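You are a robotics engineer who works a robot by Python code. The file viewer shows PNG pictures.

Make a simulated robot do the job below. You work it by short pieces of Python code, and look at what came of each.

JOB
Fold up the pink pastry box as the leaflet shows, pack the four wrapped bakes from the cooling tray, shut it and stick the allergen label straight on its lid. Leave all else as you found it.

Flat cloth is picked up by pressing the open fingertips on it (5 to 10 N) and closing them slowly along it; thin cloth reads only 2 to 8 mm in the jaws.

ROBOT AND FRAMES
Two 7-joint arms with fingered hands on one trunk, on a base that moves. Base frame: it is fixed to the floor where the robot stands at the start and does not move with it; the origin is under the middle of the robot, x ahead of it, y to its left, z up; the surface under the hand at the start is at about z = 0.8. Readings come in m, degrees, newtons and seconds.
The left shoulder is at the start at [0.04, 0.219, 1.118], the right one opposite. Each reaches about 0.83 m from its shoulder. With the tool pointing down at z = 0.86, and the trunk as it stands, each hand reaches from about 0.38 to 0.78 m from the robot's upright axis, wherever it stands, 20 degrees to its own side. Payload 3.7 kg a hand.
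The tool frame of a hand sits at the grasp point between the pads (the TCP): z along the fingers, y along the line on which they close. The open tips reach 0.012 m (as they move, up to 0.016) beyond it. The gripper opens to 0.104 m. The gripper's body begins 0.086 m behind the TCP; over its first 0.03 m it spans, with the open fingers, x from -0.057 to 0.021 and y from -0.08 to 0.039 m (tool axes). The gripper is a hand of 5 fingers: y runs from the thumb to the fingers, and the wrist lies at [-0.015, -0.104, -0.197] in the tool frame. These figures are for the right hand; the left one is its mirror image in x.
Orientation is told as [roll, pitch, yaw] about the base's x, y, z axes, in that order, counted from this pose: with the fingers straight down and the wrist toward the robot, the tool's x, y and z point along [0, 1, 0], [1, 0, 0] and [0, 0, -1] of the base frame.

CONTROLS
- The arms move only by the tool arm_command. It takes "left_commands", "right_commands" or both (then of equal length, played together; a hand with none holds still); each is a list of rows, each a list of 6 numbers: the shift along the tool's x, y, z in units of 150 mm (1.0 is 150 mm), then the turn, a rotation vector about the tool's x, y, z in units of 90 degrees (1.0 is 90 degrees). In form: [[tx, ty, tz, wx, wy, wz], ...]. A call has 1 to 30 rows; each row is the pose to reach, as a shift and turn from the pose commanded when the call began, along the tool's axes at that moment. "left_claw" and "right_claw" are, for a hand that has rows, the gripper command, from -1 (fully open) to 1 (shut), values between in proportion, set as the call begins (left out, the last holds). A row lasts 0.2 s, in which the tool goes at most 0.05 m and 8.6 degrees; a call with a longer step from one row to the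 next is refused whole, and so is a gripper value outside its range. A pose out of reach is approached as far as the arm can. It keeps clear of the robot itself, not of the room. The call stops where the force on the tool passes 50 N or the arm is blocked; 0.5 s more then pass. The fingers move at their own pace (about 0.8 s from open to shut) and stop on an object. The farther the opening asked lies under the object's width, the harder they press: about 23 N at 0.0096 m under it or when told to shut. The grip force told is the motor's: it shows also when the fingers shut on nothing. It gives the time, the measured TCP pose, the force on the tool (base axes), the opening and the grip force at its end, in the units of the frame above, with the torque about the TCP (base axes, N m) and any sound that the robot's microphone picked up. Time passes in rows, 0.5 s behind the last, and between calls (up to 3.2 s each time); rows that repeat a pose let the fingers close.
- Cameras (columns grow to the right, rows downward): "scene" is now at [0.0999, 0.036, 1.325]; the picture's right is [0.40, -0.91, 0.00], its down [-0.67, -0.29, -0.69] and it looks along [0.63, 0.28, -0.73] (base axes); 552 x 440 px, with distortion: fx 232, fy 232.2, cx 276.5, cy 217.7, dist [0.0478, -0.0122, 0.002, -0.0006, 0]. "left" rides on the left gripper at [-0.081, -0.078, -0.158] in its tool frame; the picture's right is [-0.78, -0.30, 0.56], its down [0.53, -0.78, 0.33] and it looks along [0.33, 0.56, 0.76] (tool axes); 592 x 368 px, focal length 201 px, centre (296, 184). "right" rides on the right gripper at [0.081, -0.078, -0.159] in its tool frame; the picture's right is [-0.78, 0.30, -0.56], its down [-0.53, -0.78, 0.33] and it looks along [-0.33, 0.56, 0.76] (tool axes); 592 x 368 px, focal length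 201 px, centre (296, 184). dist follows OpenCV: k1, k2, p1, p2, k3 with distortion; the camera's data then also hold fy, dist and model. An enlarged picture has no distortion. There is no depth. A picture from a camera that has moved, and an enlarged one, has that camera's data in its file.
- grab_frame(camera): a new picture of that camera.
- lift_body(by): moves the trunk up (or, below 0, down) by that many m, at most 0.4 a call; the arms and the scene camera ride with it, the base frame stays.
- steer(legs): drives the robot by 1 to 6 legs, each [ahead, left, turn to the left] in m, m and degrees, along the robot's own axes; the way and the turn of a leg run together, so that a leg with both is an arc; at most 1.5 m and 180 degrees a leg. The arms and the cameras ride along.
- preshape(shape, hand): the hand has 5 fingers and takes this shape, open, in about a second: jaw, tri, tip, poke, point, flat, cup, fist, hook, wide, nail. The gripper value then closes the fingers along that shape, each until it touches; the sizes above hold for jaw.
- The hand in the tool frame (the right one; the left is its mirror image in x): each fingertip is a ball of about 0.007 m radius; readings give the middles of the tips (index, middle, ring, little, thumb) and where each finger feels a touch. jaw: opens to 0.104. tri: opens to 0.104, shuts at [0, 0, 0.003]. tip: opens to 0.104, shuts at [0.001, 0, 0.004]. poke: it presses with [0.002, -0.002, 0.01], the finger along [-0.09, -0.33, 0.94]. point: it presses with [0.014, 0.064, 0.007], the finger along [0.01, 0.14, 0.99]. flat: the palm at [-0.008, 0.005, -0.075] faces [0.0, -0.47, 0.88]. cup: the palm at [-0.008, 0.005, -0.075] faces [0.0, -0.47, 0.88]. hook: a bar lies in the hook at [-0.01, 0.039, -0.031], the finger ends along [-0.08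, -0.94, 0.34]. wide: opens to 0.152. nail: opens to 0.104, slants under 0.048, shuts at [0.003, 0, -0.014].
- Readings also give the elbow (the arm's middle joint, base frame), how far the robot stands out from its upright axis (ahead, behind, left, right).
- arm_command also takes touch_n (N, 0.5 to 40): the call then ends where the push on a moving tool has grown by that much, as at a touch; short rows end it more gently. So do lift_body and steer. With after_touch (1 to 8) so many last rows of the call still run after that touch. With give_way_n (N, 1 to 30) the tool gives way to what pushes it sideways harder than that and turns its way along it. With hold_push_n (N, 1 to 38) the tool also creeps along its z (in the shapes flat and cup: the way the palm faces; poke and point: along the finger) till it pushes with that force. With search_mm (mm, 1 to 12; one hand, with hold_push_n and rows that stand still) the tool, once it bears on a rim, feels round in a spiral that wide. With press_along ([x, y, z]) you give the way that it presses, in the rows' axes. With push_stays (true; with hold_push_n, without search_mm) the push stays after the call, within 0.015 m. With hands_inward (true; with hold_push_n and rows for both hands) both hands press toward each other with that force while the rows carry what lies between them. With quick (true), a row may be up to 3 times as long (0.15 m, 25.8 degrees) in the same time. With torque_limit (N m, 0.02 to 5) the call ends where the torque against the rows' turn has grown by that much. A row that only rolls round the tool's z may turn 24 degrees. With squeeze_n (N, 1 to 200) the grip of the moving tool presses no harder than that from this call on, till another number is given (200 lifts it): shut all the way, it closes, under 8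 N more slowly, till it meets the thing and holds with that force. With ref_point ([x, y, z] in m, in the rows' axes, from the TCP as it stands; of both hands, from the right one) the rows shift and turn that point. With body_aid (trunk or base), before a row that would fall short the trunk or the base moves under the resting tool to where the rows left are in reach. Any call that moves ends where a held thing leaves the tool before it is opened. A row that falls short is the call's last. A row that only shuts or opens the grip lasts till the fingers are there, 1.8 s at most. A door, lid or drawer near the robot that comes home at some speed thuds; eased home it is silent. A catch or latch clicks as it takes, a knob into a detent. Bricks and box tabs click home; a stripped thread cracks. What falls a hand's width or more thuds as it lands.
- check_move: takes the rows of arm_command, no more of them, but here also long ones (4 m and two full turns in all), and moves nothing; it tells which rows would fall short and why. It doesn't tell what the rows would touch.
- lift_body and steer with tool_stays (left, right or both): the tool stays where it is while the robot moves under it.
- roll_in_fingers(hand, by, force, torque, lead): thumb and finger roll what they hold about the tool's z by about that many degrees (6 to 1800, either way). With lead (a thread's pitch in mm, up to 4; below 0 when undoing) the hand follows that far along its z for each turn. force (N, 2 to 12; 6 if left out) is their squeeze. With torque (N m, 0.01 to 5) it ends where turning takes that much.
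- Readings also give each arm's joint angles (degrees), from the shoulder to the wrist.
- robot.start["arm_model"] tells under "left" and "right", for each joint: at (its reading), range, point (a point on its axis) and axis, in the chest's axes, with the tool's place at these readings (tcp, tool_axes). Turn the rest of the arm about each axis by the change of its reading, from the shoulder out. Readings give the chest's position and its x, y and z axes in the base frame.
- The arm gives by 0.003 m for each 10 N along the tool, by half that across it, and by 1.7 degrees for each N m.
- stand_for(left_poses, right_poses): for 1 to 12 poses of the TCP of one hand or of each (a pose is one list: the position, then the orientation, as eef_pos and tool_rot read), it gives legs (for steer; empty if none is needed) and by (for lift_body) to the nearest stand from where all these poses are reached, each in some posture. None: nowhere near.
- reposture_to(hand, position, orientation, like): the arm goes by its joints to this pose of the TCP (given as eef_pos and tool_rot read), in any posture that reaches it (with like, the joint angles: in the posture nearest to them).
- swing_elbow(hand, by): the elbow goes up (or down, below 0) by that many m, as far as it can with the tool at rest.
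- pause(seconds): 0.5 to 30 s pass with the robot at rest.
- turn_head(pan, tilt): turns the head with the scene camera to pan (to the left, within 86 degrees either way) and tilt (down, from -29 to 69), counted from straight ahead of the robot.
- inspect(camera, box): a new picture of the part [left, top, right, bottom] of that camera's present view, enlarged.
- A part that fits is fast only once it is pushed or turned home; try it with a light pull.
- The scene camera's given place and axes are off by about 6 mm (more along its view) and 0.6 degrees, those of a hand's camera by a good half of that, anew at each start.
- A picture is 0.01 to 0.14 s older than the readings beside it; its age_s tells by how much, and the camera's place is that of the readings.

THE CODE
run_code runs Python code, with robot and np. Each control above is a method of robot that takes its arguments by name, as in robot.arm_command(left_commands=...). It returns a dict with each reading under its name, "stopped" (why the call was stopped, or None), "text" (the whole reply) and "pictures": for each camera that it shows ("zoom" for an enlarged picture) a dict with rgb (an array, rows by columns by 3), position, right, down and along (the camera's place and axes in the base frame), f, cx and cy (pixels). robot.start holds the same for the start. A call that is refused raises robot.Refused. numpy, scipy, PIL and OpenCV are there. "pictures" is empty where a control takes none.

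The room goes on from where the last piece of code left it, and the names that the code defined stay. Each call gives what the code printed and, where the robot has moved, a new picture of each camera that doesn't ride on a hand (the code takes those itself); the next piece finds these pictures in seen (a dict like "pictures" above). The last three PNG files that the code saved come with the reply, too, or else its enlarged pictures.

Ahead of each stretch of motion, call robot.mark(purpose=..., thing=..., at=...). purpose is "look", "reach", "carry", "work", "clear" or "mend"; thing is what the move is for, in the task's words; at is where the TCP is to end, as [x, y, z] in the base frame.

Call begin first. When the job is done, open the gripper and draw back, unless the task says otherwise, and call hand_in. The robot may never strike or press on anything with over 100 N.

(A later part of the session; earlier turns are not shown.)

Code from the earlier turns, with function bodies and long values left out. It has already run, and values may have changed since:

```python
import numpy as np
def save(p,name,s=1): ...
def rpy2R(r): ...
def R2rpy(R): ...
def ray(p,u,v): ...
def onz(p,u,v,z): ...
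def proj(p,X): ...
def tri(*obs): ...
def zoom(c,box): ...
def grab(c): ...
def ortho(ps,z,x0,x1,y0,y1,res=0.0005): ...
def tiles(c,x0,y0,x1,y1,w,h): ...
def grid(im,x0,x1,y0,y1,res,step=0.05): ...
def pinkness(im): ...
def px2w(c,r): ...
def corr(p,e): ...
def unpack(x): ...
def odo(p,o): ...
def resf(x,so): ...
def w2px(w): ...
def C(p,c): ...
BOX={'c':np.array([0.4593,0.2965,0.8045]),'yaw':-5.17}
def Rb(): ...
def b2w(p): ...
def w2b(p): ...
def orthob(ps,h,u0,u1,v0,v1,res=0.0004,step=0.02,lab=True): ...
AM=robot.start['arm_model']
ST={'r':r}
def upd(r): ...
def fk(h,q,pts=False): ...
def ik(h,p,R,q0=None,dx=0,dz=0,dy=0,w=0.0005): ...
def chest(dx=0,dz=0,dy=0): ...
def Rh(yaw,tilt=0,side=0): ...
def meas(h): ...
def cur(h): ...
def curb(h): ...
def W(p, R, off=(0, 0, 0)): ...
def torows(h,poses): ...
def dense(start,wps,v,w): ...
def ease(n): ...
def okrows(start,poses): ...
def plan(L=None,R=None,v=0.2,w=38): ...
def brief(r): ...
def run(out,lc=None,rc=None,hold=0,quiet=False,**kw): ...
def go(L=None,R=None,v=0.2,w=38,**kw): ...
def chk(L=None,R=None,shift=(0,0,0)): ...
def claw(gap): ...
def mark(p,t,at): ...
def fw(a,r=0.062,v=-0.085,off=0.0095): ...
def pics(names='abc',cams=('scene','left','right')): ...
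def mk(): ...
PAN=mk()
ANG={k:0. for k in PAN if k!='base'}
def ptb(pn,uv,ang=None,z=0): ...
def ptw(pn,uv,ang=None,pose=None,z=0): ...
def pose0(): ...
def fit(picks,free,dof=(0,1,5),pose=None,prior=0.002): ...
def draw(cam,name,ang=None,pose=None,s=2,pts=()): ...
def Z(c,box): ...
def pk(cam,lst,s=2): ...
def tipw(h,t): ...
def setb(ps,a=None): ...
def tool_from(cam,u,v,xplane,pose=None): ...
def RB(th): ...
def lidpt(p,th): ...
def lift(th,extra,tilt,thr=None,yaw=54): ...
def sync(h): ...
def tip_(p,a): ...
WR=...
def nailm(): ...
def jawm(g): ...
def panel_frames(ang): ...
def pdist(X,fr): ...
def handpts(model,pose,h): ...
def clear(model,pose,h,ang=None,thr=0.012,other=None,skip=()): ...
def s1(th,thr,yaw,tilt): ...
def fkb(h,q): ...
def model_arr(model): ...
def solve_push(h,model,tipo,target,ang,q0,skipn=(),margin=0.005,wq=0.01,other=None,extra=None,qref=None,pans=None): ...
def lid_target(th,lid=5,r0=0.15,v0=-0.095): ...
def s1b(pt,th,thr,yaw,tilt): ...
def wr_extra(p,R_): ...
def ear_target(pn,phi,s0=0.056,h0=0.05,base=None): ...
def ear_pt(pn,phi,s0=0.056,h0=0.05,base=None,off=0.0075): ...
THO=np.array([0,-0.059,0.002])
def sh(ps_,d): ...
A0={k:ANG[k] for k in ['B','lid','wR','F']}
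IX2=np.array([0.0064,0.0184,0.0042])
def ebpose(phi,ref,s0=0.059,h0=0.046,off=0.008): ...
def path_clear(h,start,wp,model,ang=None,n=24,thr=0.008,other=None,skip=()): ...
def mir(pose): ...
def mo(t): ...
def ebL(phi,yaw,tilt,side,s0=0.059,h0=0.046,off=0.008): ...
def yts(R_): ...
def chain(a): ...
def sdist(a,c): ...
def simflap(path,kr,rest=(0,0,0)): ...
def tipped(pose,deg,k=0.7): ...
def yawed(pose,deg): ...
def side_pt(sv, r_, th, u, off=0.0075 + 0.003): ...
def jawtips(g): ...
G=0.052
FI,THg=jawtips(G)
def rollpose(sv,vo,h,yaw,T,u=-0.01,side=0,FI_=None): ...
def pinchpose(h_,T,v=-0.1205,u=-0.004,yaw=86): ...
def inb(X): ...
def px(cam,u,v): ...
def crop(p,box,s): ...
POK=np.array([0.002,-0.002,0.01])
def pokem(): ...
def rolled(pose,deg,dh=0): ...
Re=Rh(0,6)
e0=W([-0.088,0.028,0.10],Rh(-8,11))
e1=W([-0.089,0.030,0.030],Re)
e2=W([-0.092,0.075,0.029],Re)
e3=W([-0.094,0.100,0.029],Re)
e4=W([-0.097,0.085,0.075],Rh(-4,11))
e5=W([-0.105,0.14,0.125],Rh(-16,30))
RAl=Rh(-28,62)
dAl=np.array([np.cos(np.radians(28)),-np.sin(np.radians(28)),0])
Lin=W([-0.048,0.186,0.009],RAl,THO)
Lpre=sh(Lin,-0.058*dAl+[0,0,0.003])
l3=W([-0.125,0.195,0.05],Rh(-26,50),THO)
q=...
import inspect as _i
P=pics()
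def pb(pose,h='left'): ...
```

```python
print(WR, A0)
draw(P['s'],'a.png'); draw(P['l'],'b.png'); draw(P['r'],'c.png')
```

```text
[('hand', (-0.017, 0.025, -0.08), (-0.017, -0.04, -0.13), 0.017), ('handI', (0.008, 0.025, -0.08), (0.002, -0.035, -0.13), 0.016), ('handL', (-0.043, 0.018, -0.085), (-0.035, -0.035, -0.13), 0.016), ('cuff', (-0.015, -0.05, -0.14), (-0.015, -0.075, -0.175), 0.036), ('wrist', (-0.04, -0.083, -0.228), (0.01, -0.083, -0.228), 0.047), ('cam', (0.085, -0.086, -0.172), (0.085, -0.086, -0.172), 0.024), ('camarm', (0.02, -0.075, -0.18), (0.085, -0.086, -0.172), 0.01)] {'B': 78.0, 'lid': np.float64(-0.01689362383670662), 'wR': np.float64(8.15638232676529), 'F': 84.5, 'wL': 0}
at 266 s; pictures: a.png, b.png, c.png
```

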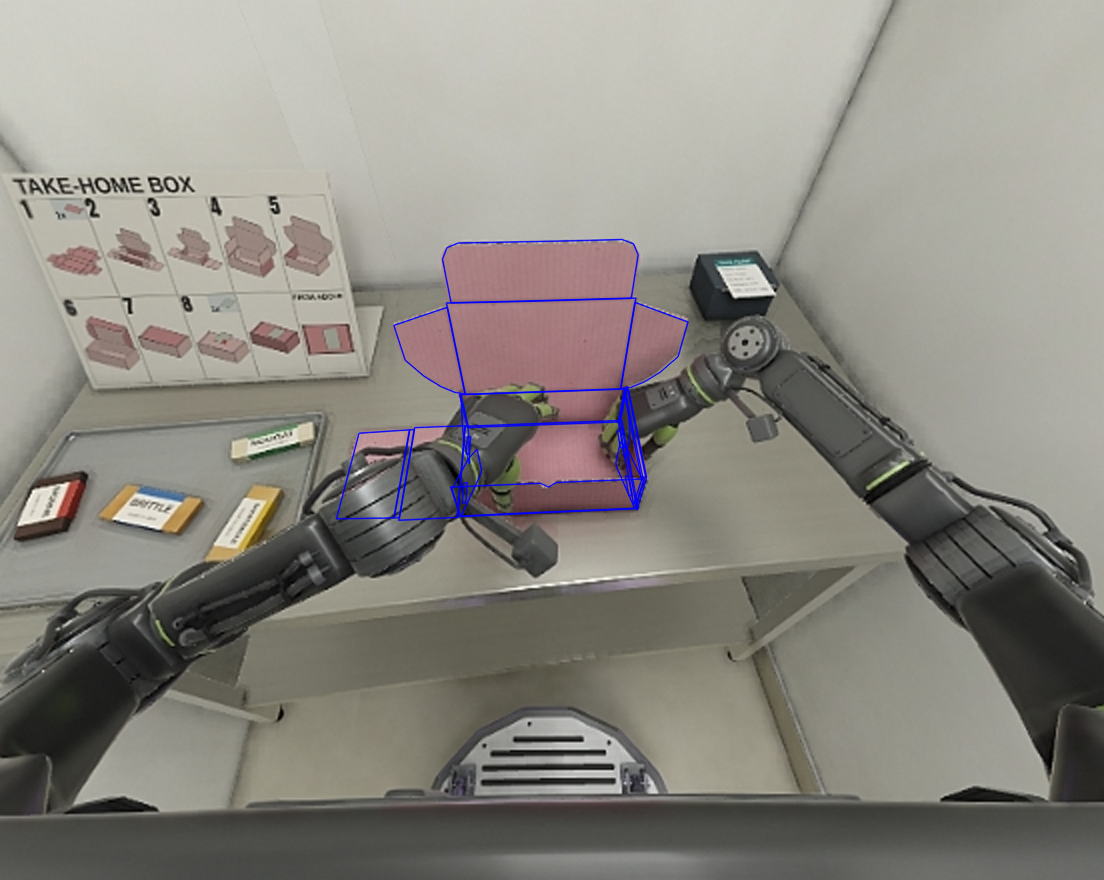

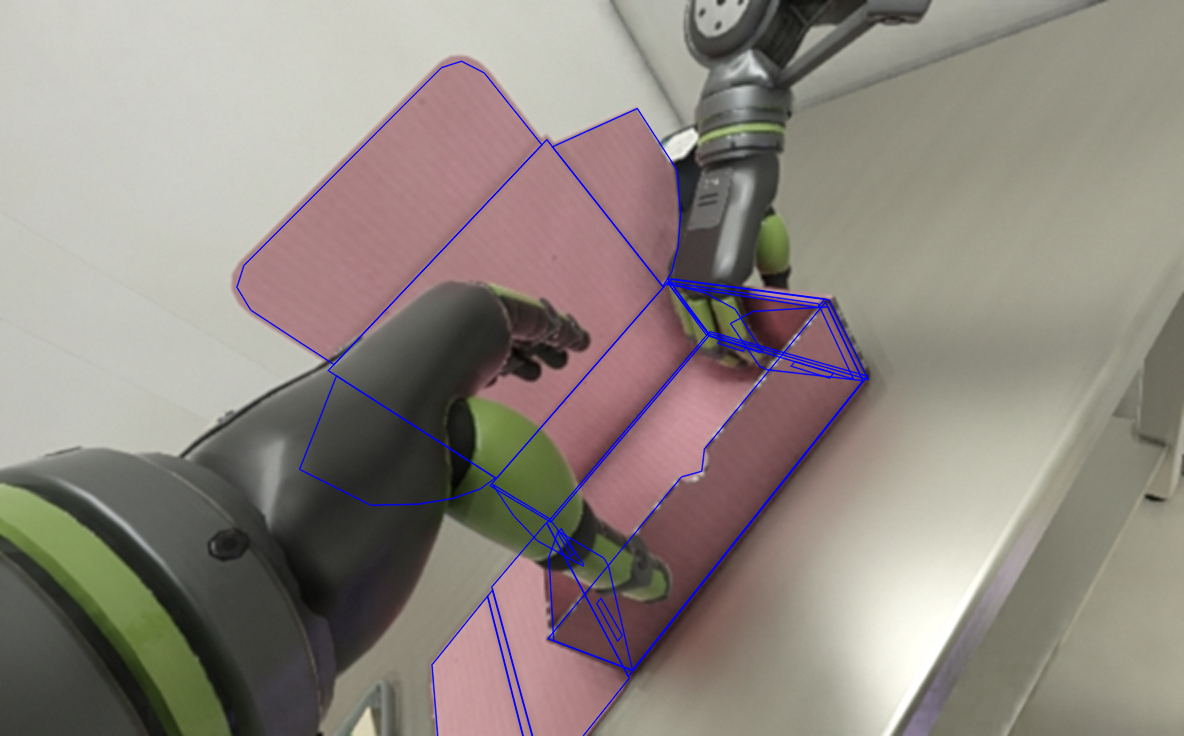

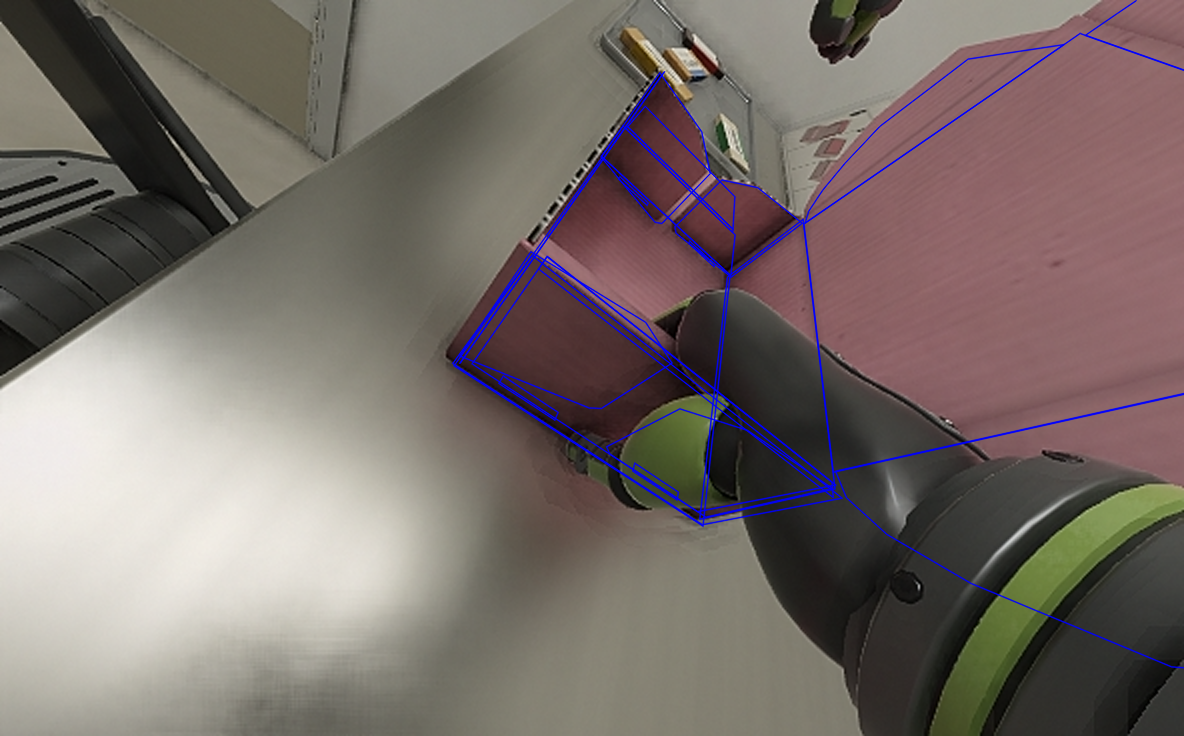

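```python
def ikpath(h,start,wp,n=16,q0=None,dx=0,dz=0,dy=0):
    T,f=dense(start,wp,0.2,38);q=q0
    for s in np.linspace(0,1,n):
        p,R_=f(s);q,e,ed,_=ik(h,p,R_,q,dx=dx,dz=dz,dy=dy)
        print('%.2f'%s,w2b(p).round(3),np.round(yts(Rb().T@R_)),np.round(q).astype(int),'%.4f %.1f'%(e,ed))
    return q
e3=W([-0.094,0.096,0.029],Rh(0,6))
e4=W([-0.092,0.088,0.062],Rh(-6,12))
e5=W([-0.082,0.112,0.088],Rh(-22,26))
l3=W([-0.118,0.195,0.04],Rh(-38,50),THO)
Lpre=W([-0.103,0.205,0.014],Rh(-34,60),THO)
Lin=W([-0.048,0.186,0.009],Rh(-28,62),THO)
wp=[e0,e1,e2,e3,e4,e5,l3,Lpre,Lin]
for w_ in wp: print(pb(w_))
ikpath('left',cur('left'),wp,n=30)
path_clear('left',e3,[e4,e5,l3,Lpre],jawm(0.104),ang={'eFL':90},n=24)
print(AM['left']['range'])
```

```text
(array([-0.088,  0.028,  0.1  ]), array([-8., 11.,  0.]))
(array([-0.089,  0.03 ,  0.03 ]), array([-0.,  6.,  0.]))
(array([-0.092,  0.075,  0.029]), array([-0.,  6.,  0.]))
(array([-0.094,  0.096,  0.029]), array([-0.,  6.,  0.]))
(array([-0.092,  0.088,  0.062]), array([-6., 12.,  0.]))
(array([-0.082,  0.112,  0.088]), array([-22.,  26.,   0.]))
(array([-0.0893,  0.1726,  0.0865]), array([-38.,  50.,   0.]))
(array([-0.08  ,  0.1895,  0.0661]), array([-34.,  60.,   0.]))
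(array([-0.0251,  0.1738,  0.062 ]), array([-28.,  62.,  -0.]))
0.00 [-0.082  0.023  0.141] [-29.  22.   0.] [ 32  30 -54 138   7 -81  45] 0.0000 0.0
0.03 [-0.084  0.024  0.139] [-24.  20.  -0.] [ 32  26 -55 138   5 -88  47] 0.0000 0.0
0.07 [-0.085  0.025  0.134] [-20.  18.  -0.] [ 33  23 -55 137   3 -94  49] 0.0000 0.0
0.10 [-0.086  0.026  0.125] [-16.  15.  -0.] [ 32  21 -56 135   1 -98  50] 0.0000 0.0
0.14 [-0.087  0.027  0.115] [-12.  13.  -0.] [  32   19  -57  133   -1 -101   52] 0.0000 0.0
0.17 [-0.088  0.028  0.103] [-9. 12.  0.] [  31   18  -57  131   -3 -103   54] 0.0000 0.0
0.21 [-0.088  0.028  0.084] [-5.  9. -0.] [  29   17  -58  129   -5 -104   56] 0.0000 0.0
0.24 [-0.089  0.029  0.053] [-2.  7. -0.] [  27   17  -59  125   -7 -102   59] 0.0000 0.0
0.28 [-0.089  0.03   0.031] [-0.  6. -0.] [  25   17  -59  122   -8 -100   61] 0.0000 0.0
0.31 [-0.09   0.042  0.029] [-0.  6. -0.] [ 24  19 -59 123  -7 -99  61] 0.0000 0.0
0.34 [-0.092  0.071  0.029] [-0.  6. -0.] [ 23  24 -56 127  -5 -97  61] 0.0000 0.0
0.38 [-0.094  0.096  0.029] [-0.  6. -0.] [ 21  29 -54 130  -3 -95  61] 0.0000 0.0
0.41 [-0.093  0.092  0.043] [-2.  8. -0.] [ 22  29 -55 132  -4 -95  60] 0.0000 0.0
0.45 [-0.092  0.088  0.062] [-6. 12.  0.] [ 23  31 -55 135  -5 -93  58] 0.0000 0.0
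0.48 [-0.09   0.09   0.071] [-10.  15.   0.] [ 23  34 -55 136  -5 -88  57] 0.0000 0.0
0.52 [-0.087  0.094  0.078] [-13.  18.   0.] [ 22  38 -55 138  -4 -83  56] 0.0000 0.0
0.55 [-0.084  0.1    0.084] [-17.  21.   0.] [ 21  42 -54 139  -4 -76  56] 0.0000 0.0
0.59 [-0.082  0.107  0.087] [-20.  24.   0.] [ 20  47 -53 139  -4 -68  57] 0.0000 0.0
0.62 [-0.082  0.114  0.088] [-23.  27.  -0.] [ 17  51 -52 139  -7 -59  59] 0.0000 0.0
0.66 [-0.083  0.122  0.088] [-26.  30.  -0.] [ 13  56 -51 139 -10 -50  62] 0.0000 0.0
0.69 [-0.084  0.132  0.088] [-29.  34.  -1.] [  8  60 -47 137 -16 -39  67] 0.0000 0.0
0.72 [-0.086  0.142  0.088] [-32.  38.  -1.] [  1  63 -41 135 -24 -29  73] 0.0000 0.0
0.76 [-0.087  0.152  0.087] [-34.  42.  -2.] [-10  62 -30 132 -32 -18  79] 0.0000 0.0
0.79 [-0.089  0.162  0.087] [-36.  46.  -1.] [-20  56 -18 129 -37  -7  78] 0.0000 0.0
0.83 [-0.089  0.171  0.087] [-38.  49.  -0.] [-25  49  -9 126 -38   3  75] 0.0000 0.0
0.86 [-0.088  0.18   0.081] [-38.  54.   1.] [-28  39  -4 122 -39  13  70] 0.0000 0.0
0.90 [-0.083  0.188  0.07 ] [-36.  58.   1.] [-28  30   0 117 -37  22  64] 0.0000 0.0
0.93 [-0.075  0.189  0.065] [-33.  61.  -0.] [-27  26   1 114 -37  24  61] 0.0000 0.0
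0.97 [-0.055  0.184  0.063] [-30.  62.  -1.] [-23  23  -1 112 -38  23  60] 0.0000 0.0
1.00 [-0.025  0.174  0.062] [-28.  62.  -0.] [-18  20  -3 109 -39  18  59] 0.0000 0.0
 0.00 [-0.094  0.096  0.029] {'miD/eFL': 4, 'miP/eFL': 4, 'riD/eFL': -6, 'riP/eFL': -6}
 0.04 [-0.093  0.092  0.043] {'riD/eFL': -7, 'riP/eFL': 6, 'liD/eFL': 3}
 0.09 [-0.093  0.089  0.055] {'riD/eFL': -1, 'liD/eFL': 0}
 0.13 [-0.092  0.088  0.063] {'riD/eFL': 2, 'liD/eFL': 8}
 0.17 [-0.091  0.089  0.069] {'riD/eFL': 7}
[[-66.0, 170.0], [-23.0, 147.0], [-147.0, 147.0], [2.0, 144.0], [-164.0, 164.0], [-115.0, 115.0], [-172.0, 172.0]]
at 266 s; pictures: none, as the robot has not moved
```

```python
wp=[e0,e1,e2,e3,e4,e5,l3]
chk(L=wp)
mark('work','front left ear of the pastry box',e3[0])
out=plan(L=[e0,e1,e2,e3],v=0.13,w=38)
n=len(out['left']);out['right']=[cur('right')]*n
r=run(out,lc=-1,rc=1,squeeze_n=200)
P=pics()
```

```text
every row is in reach
left fingertips at the last pose, as now bent (base frame): [[0.402, 0.465, 0.93], [0.411, 0.479, 0.929], [0.416, 0.496, 0.932], [0.409, 0.516, 0.942], [0.337, 0.506, 0.84]]
t=270.1 stopped=None
 l p=[-0.0997  0.1013  0.025 ] rpy=[ 0.2 -6.  -0. ] F=[0.9 0.4 1.3] gap=0.0954 gf=0.1 q=[ 19  29 -54 131  -4 -95  61]
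 r p=[-0.0069 -0.126   0.0091] rpy=[ 1.3 -5.6 92.8] F=[-0.2  1.1  3.8] gap=0.0108 gf=22.6 q=[ 45  30 -46  75  89 -79 -70]
 # left_touch: [-, -, -, [0.0465, 0.0383, -0.0407], -]
 # right_touch: [[0.0074, 0.0135, 0.0046], [-0.0105, 0.0118, 0.0009], [-0.0271, 0.0116, -0.0014], [-0.0476, 0.0162, -0.0683], [0.0005, 0.0033, 0.0024]]
 # left joints allow a turn about the tool's z of: [270.0, -50.0]
 # right joints allow a turn about the tool's z of: [150.0, -110.0]
at 271 s; pictures: scene, a.png, b.png, c.png
```

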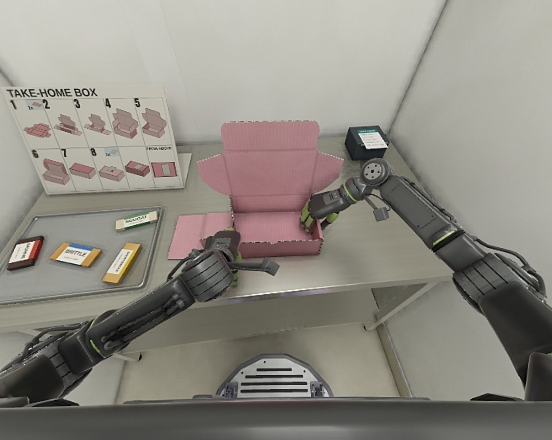

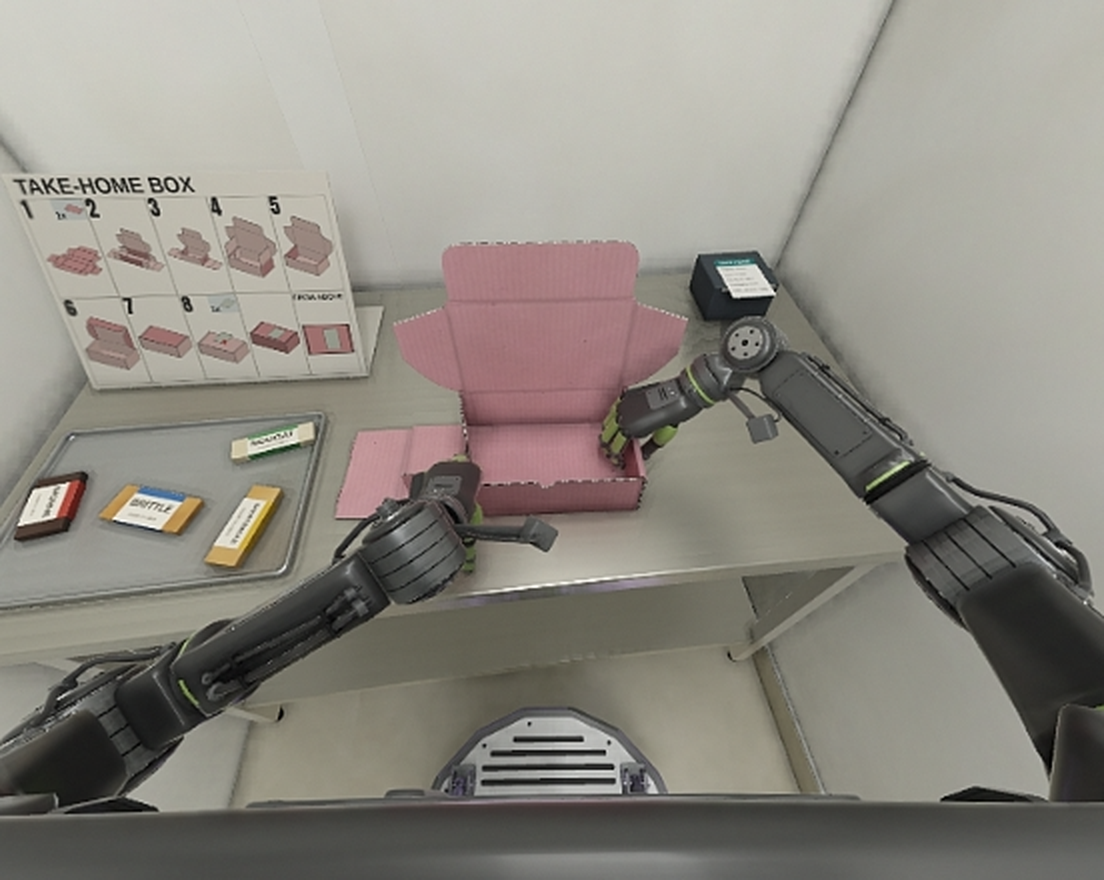

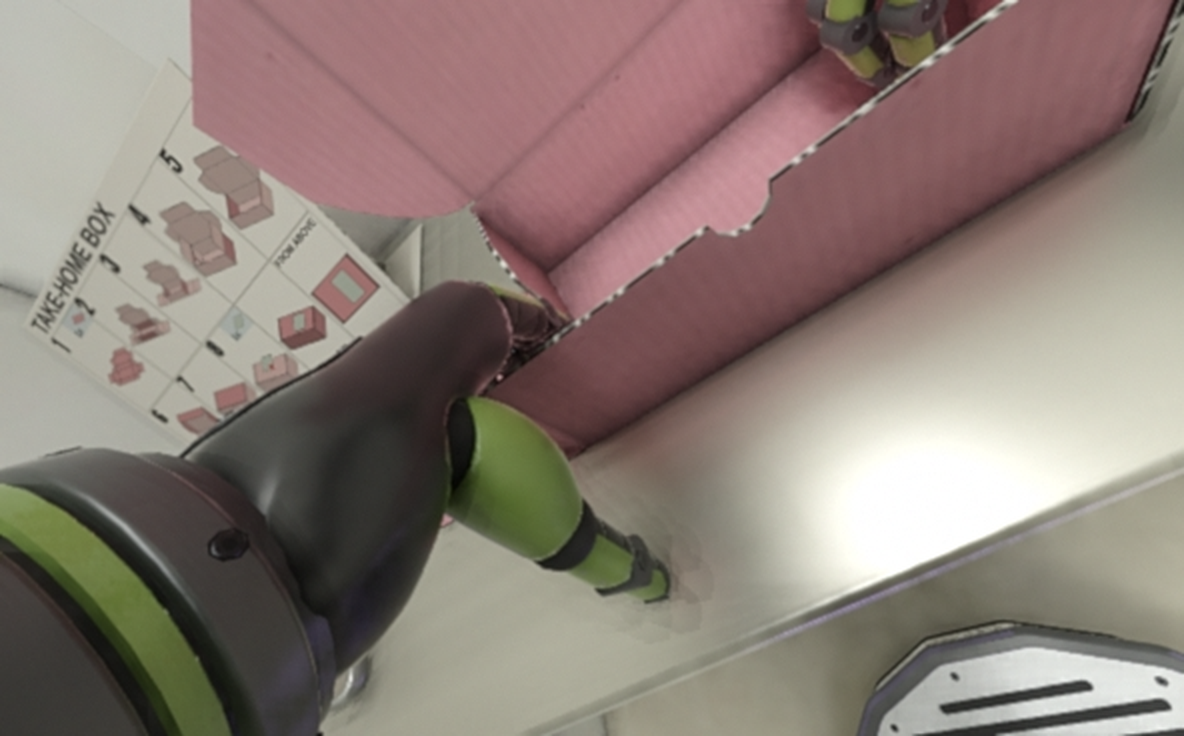

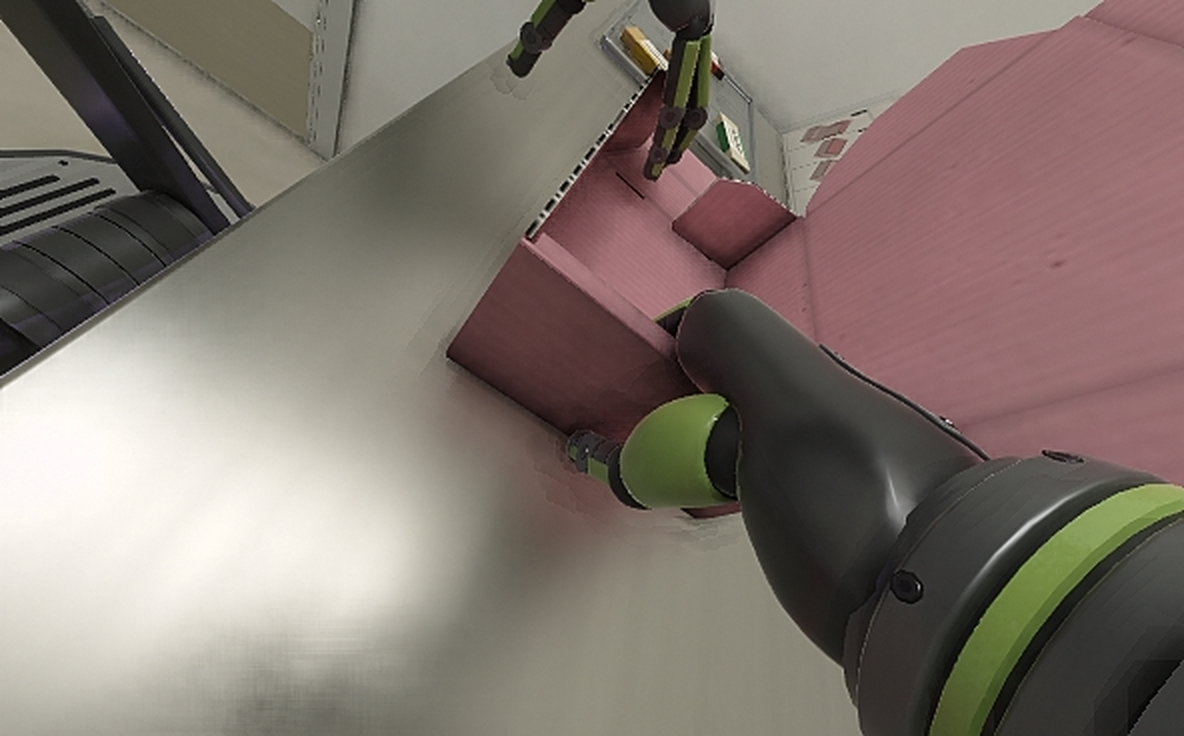

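```python
print(sync('left')@Rb(), sync('right')@Rb()); print(pb(cur('left')),pb(cur('right')))
draw(P['r'],'c.png',ang={**ANG,'eFL':40})
z=Z('right',[280,10,420,150]);draw(z,'b.png',ang={**ANG,'eFL':40},s=1)
draw(P['s'],'a.png',ang={**ANG,'eFL':40})
```

```text
[ 0.0023 -0.0027  0.0006] [ 0.0001 -0.0006 -0.0024]
(array([-0.0975,  0.0986,  0.0256]), array([-0. ,  6. ,  0.2])) (array([-0.0068, -0.1265,  0.0067]), array([92.8,  5.6,  1.3]))
at 274 s; pictures: scene, c.png, b.png, a.png
```

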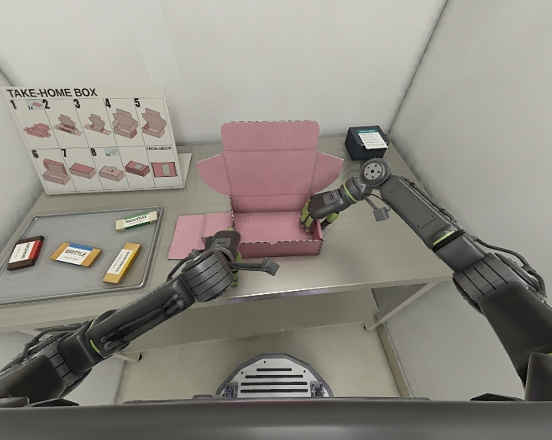

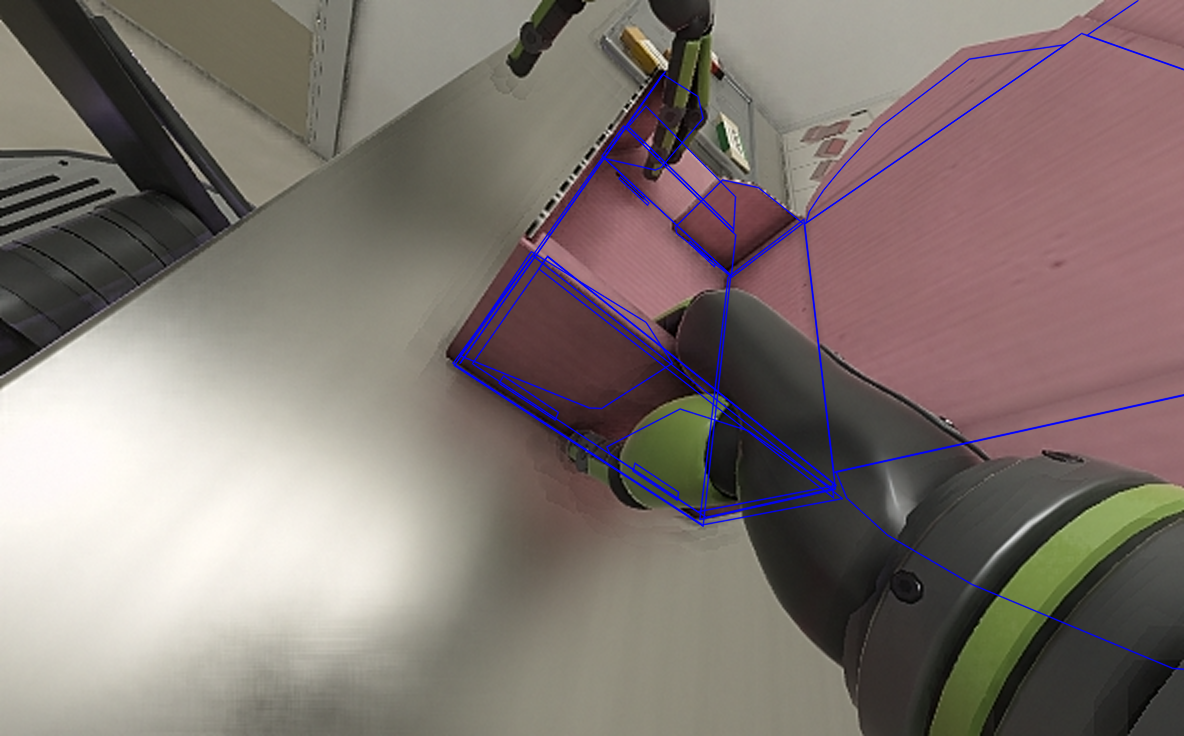

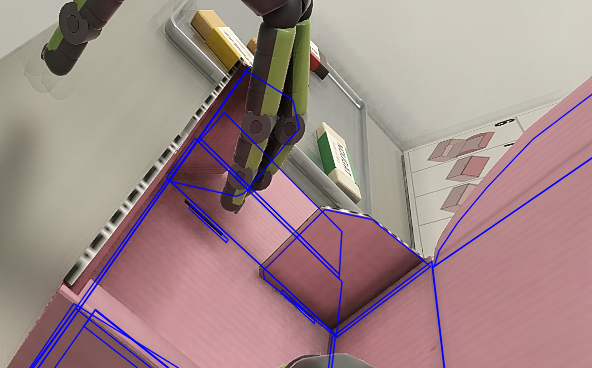

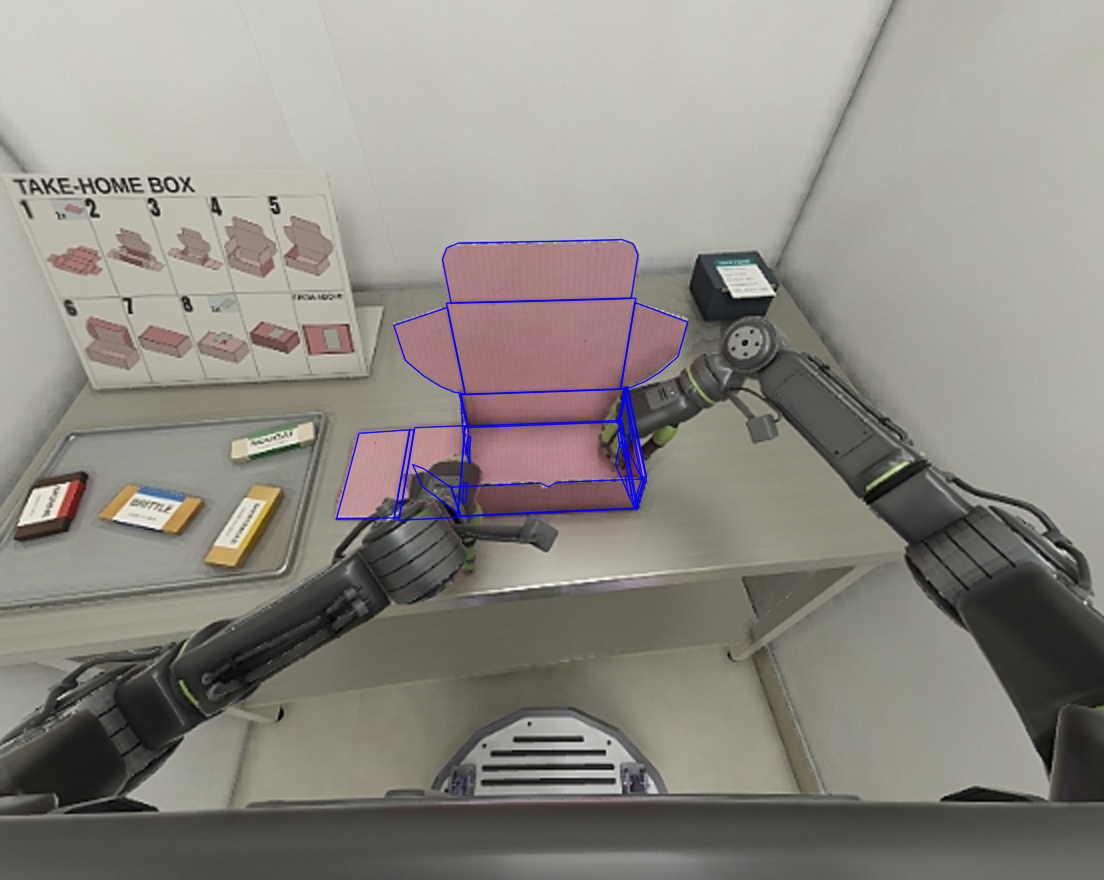

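```python
e4=W([-0.094,0.084,0.06],Rh(-5,11))
e5=W([-0.084,0.105,0.09],Rh(-20,24))
mark('reach','left side flap of the pastry box',Lpre[0])
r=go(L=[e4,e5],v=0.15)
P=pics()
z=Z('right',[280,10,420,150]);draw(z,'b.png',ang={**ANG,'eFL':80},s=2)
```

```text
t=275.8 stopped=None
 l p=[-0.0832  0.1028  0.0896] rpy=[  0.1 -24.  -19.6] F=[ 0.2 -0.2  0.5] gap=0.0954 gf=0.0 q=[ 19  46 -53 140  -6 -69  56]
 r p=[-0.0066 -0.1259  0.0091] rpy=[ 1.1 -5.6 92.7] F=[ 0.2 -0.1  5.1] gap=0.0109 gf=22.6 q=[ 45  30 -46  75  89 -79 -70]
 # right_touch: [[0.0075, 0.0136, 0.0044], [-0.0097, 0.0117, 0.0017], [-0.0267, 0.0112, -0.0011], [-0.0476, 0.016, -0.0681], [-0.0001, 0.0038, 0.0018]]
 # left joints allow a turn about the tool's z of: [310.0, -80.0]
at 278 s; pictures: scene, a.png, c.png, b.png
```

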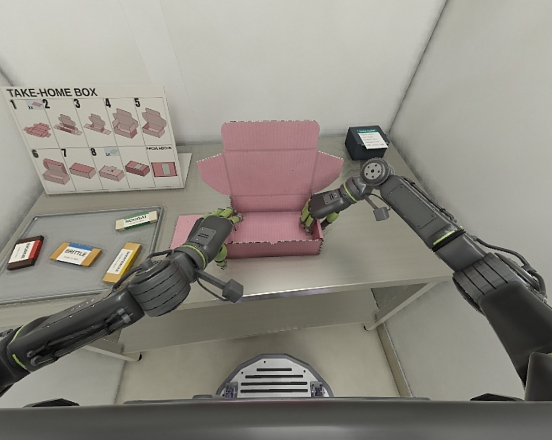

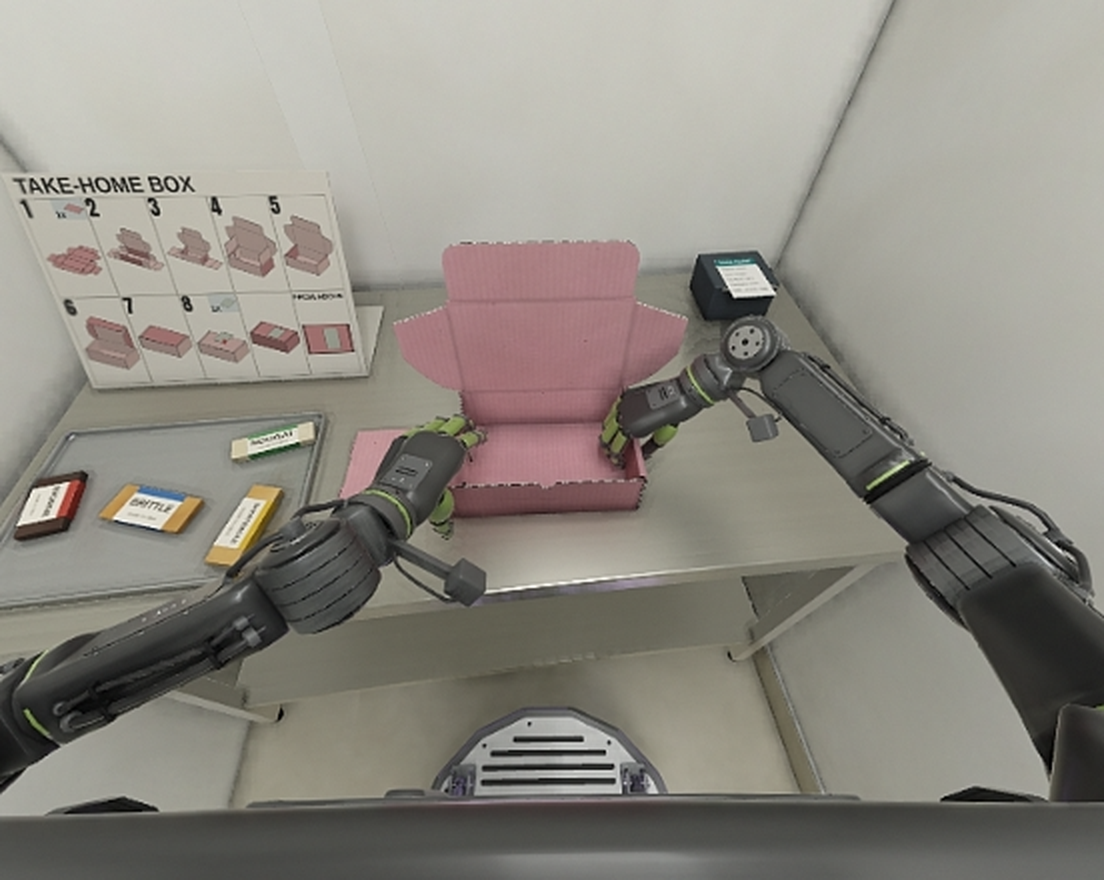

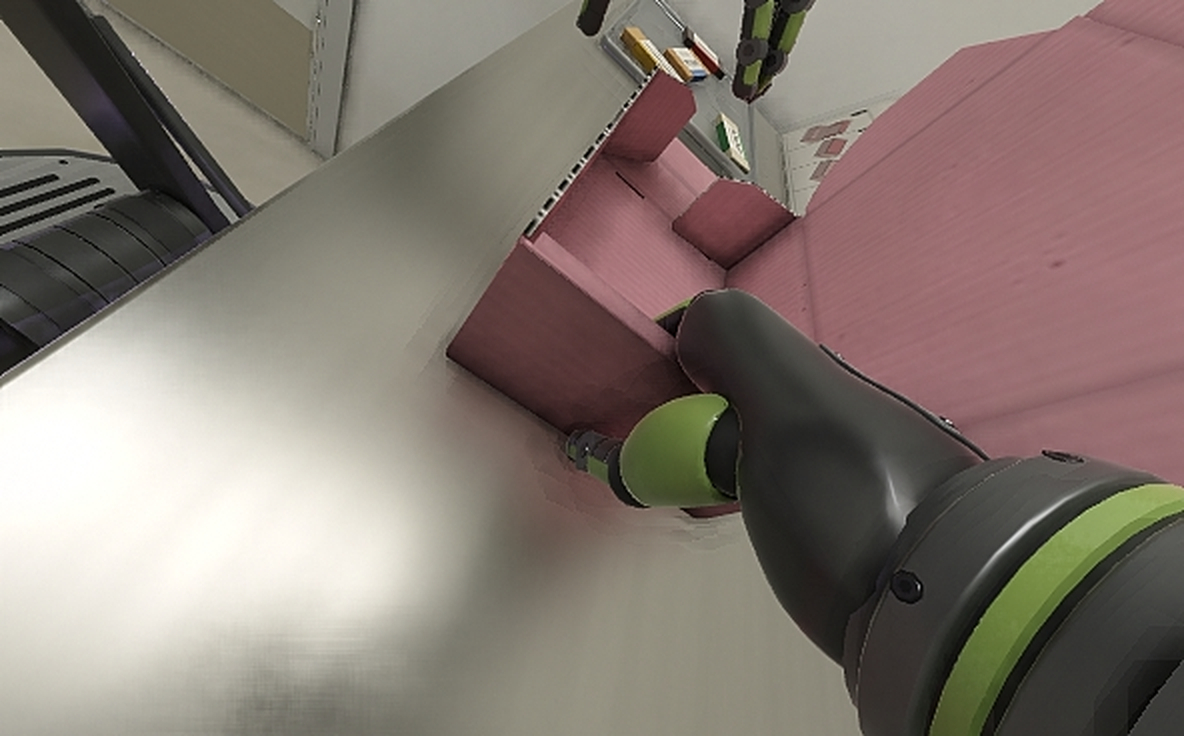

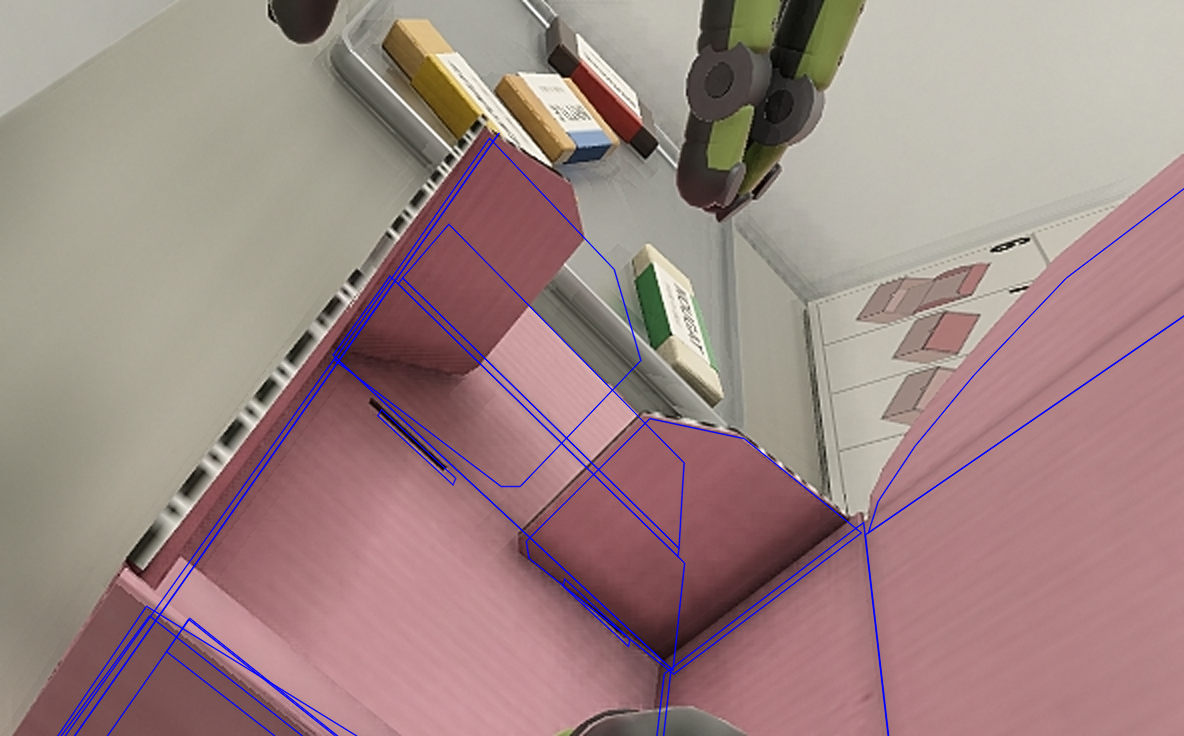

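```python
pks=pk(z,[(583,236,'eFL',(-0.139,0.195)),(571,180,'eFL',(-0.152,0.17)),(468,374,'eFL',(-0.082,0.19)),(490,127,'F',(-0.157,0.1205)),(643,412,'eBL',(0.139,0.195)),(745,432,'eBL',(0.152,0.17)),(520,552,'eBL',(0.082,0.19)),(371,402,'base',(-0.058,0.1166)),(446,468,'base',(-0.0255,0.1166)),(668,662,'base',(0.079,0.1205))])
pks+=pk(P['s'],[(446,246,'tuck',(0.378,0.1)),(634,244,'tuck',(0.378,-0.1)),(357,431,'iL',(0.073,0.285))])
ps,a=fit(pks,['eFL','eBL','F','lid'])
print(w2b([ps[0],ps[1],ps[2]]))
sync('left');print(pb(cur('left')))
A1={**a}
def earpose(phi,yaw,T,s0=0.058,h0=0.045): return W(ear_pt('eFL',phi,s0,h0,base={'F':a['F']}),Rh(yaw,T),THO)
for phi,yaw,T in [(30,-38,46),(45,-42,48),(70,-48,48),(95,-54,48),(118,-58,48)]:
    p_=earpose(phi,yaw,T);print(phi,ear_pt('eFL',phi,0.058,0.045,base={'F':a['F']}),pb(p_),clear(jawm(0.104),p_,'left',{**a,'eFL':max(phi,a['eFL'])},thr=0.015),np.round(ik('left',*p_)[0]),ik('left',*p_)[1:3])
```

```text
pose [0.4765 0.3421 0.8035 0.     0.     4.8359] {'eFL': 116.7, 'eBL': 103.6, 'F': 72.3, 'lid': -6.8} res mm [ 8.8  7.2 25.1 23.9  0.3  2.2  1.2  6.7  4.6  1.1  3.8  4.9  6.2]
[-0.0132  0.0114  0.    ]
(array([-0.0848,  0.1044,  0.0898]), array([-19.6,  24. ,   0.1]))
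30 [-0.0725  0.1752  0.0478] (array([-0.0413,  0.1509,  0.0916]), array([-38.,  46.,  -0.])) {} [ -4.  54. -27. 123. -13.  -7.  57.] (np.float64(2.000816357703918e-06), np.float64(0.004116284101265719))
45 [-0.0597  0.1679  0.0519] (array([-0.0314,  0.1425,  0.0971]), array([-42.,  48.,   0.])) {} [  1.  55. -30. 119.  -9.  -2.  55.] (np.float64(1.8253247426397607e-06), np.float64(0.003973452738640402))
70 [-0.0437  0.1488  0.057 ] (array([-0.0182,  0.1206,  0.1022]), array([-48.,  48.,   0.])) {} [ 15.  57. -43. 115.  -5.   2.  56.] (np.float64(1.5344339751380062e-06), np.float64(0.0036999244842946225))
95 [-0.0369  0.1244  0.0592] (array([-0.0145,  0.0937,  0.1043]), array([-54.,  48.,   0.])) {} [ 26.  56. -54. 111.  -5.   5.  58.] (np.float64(1.5403094680665801e-06), np.float64(0.003831270687366369))
118 [-0.0398  0.1012  0.0582] (array([-0.0197,  0.069 ,  0.1034]), array([-58.,  48.,   0.])) {'thD/eFL': -1, 'thP/eFL': 9} [ 32.  54. -60. 110.  -6.   7.  59.] (np.float64(1.5889299324993095e-06), np.float64(0.00401406338776594))
at 280 s; pictures: scene
```

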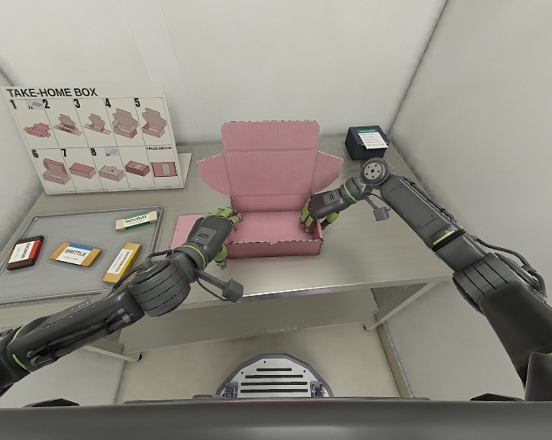

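```python
ANG['eFL']=40.
ps,a=fit(pks,['eFL','eBL','F','lid'])
print(w2b([ps[0],ps[1],ps[2]]))
draw(z,'b.png',ang=a,pose=ps,s=2)
```

```text
pose [0.4853 0.3349 0.8035 0.     0.     8.4775] {'eFL': 35.5, 'eBL': 97.6, 'F': 88.8, 'lid': -4.4} res mm [1.4 1.5 1.5 2.  0.1 2.3 0.9 1.4 1.3 2.1 0.  1.3 2.4]
[-0.0057  0.0028  0.    ]
at 280 s; pictures: b.png
```

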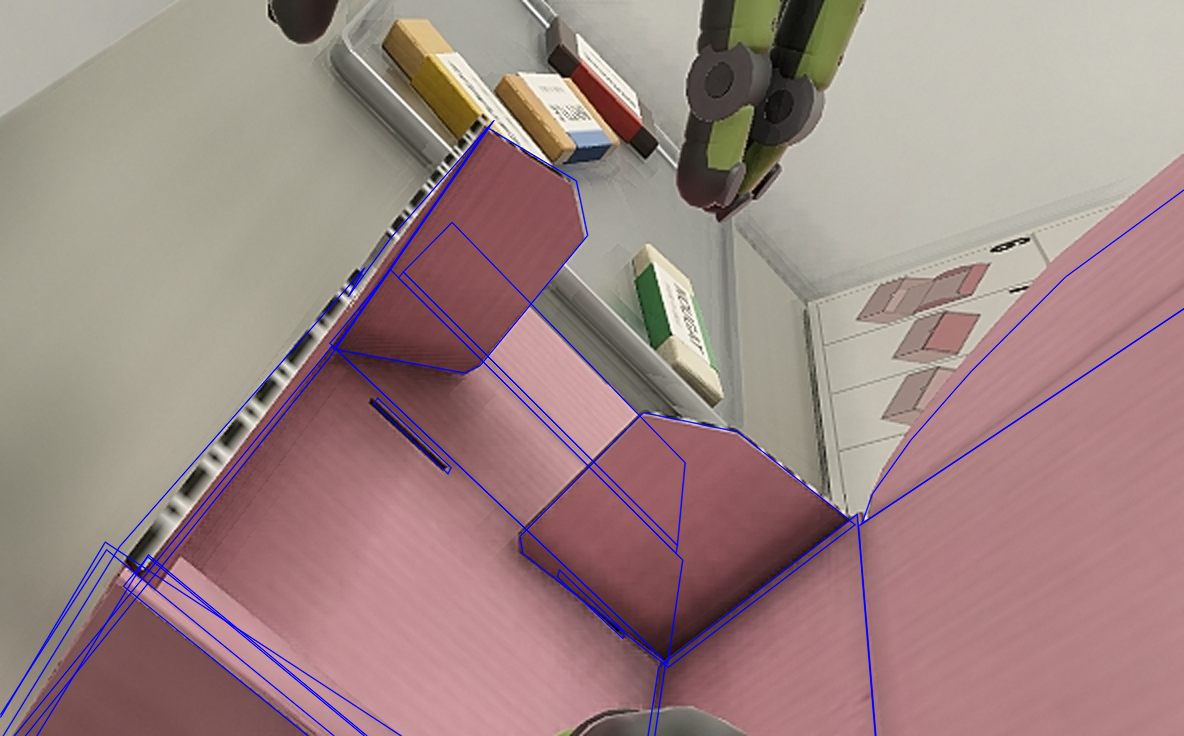

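```python
ANG.update(eFL=35.5,eBL=96.,lid=-3.5)
BOX['c']=np.array([0.4893,0.3337,0.8035]);BOX['yaw']=9.3
def earpose(phi,yaw,T,s0=0.058,h0=0.045): return W(ear_pt('eFL',phi,s0,h0,base={'F':ANG['F']}),Rh(yaw,T),THO)
v1=W([-0.112,0.165,0.058],Rh(-32,38),THO)
v2=W([-0.085,0.18,0.05],Rh(-38,45),THO)
wp=[v1,v2,earpose(35,-41,47),earpose(62,-46,48),earpose(92,-53,48),earpose(117,-58,48)]
path_clear('left',cur('left'),wp[:3],jawm(0.104),n=20)
chk(L=wp)
mark('mend','front left ear of the pastry box',wp[-1][0])
r=go(L=wp,v=0.1)
P=pics()
z=Z('right',[280,10,420,150]);draw(z,'b.png',ang={**ANG,'eFL':117},s=2)
```

```text
1.00 [-0.025  0.148  0.089] {'thD/eFL': -1}
every row is in reach
left fingertips at the last pose, as now bent (base frame): [[0.497, 0.367, 0.936], [0.51, 0.377, 0.935], [0.521, 0.391, 0.937], [0.522, 0.412, 0.948], [0.449, 0.431, 0.849]]
t=285.0 stopped=None
 l p=[-0.0031  0.0673  0.089 ] rpy=[ -0.2 -48.2 -58. ] F=[ 0.6  1.2 -0.8] gap=0.0937 gf=0.0 q=[ 27  50 -52 105 -35  12  85]
 r p=[-0.0032 -0.1286  0.0097] rpy=[ 1.1 -5.6 93.1] F=[0.1 0.1 3.8] gap=0.0107 gf=23.1 q=[ 45  30 -46  75  89 -79 -70]
 # left_touch: [-, -, -, -, [-0.0053, -0.0567, 0.0043]]
 # right_touch: [[0.0066, 0.0134, 0.0042], [-0.0096, 0.0122, 0.0022], [-0.0266, 0.0106, -0.0012], [-0.0487, 0.0153, -0.0679], [0.0007, 0.0031, 0.0022]]
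 # left joints allow a turn about the tool's z of: [250.0, -180.0]
at 287 s; pictures: scene, a.png, c.png, b.png
```

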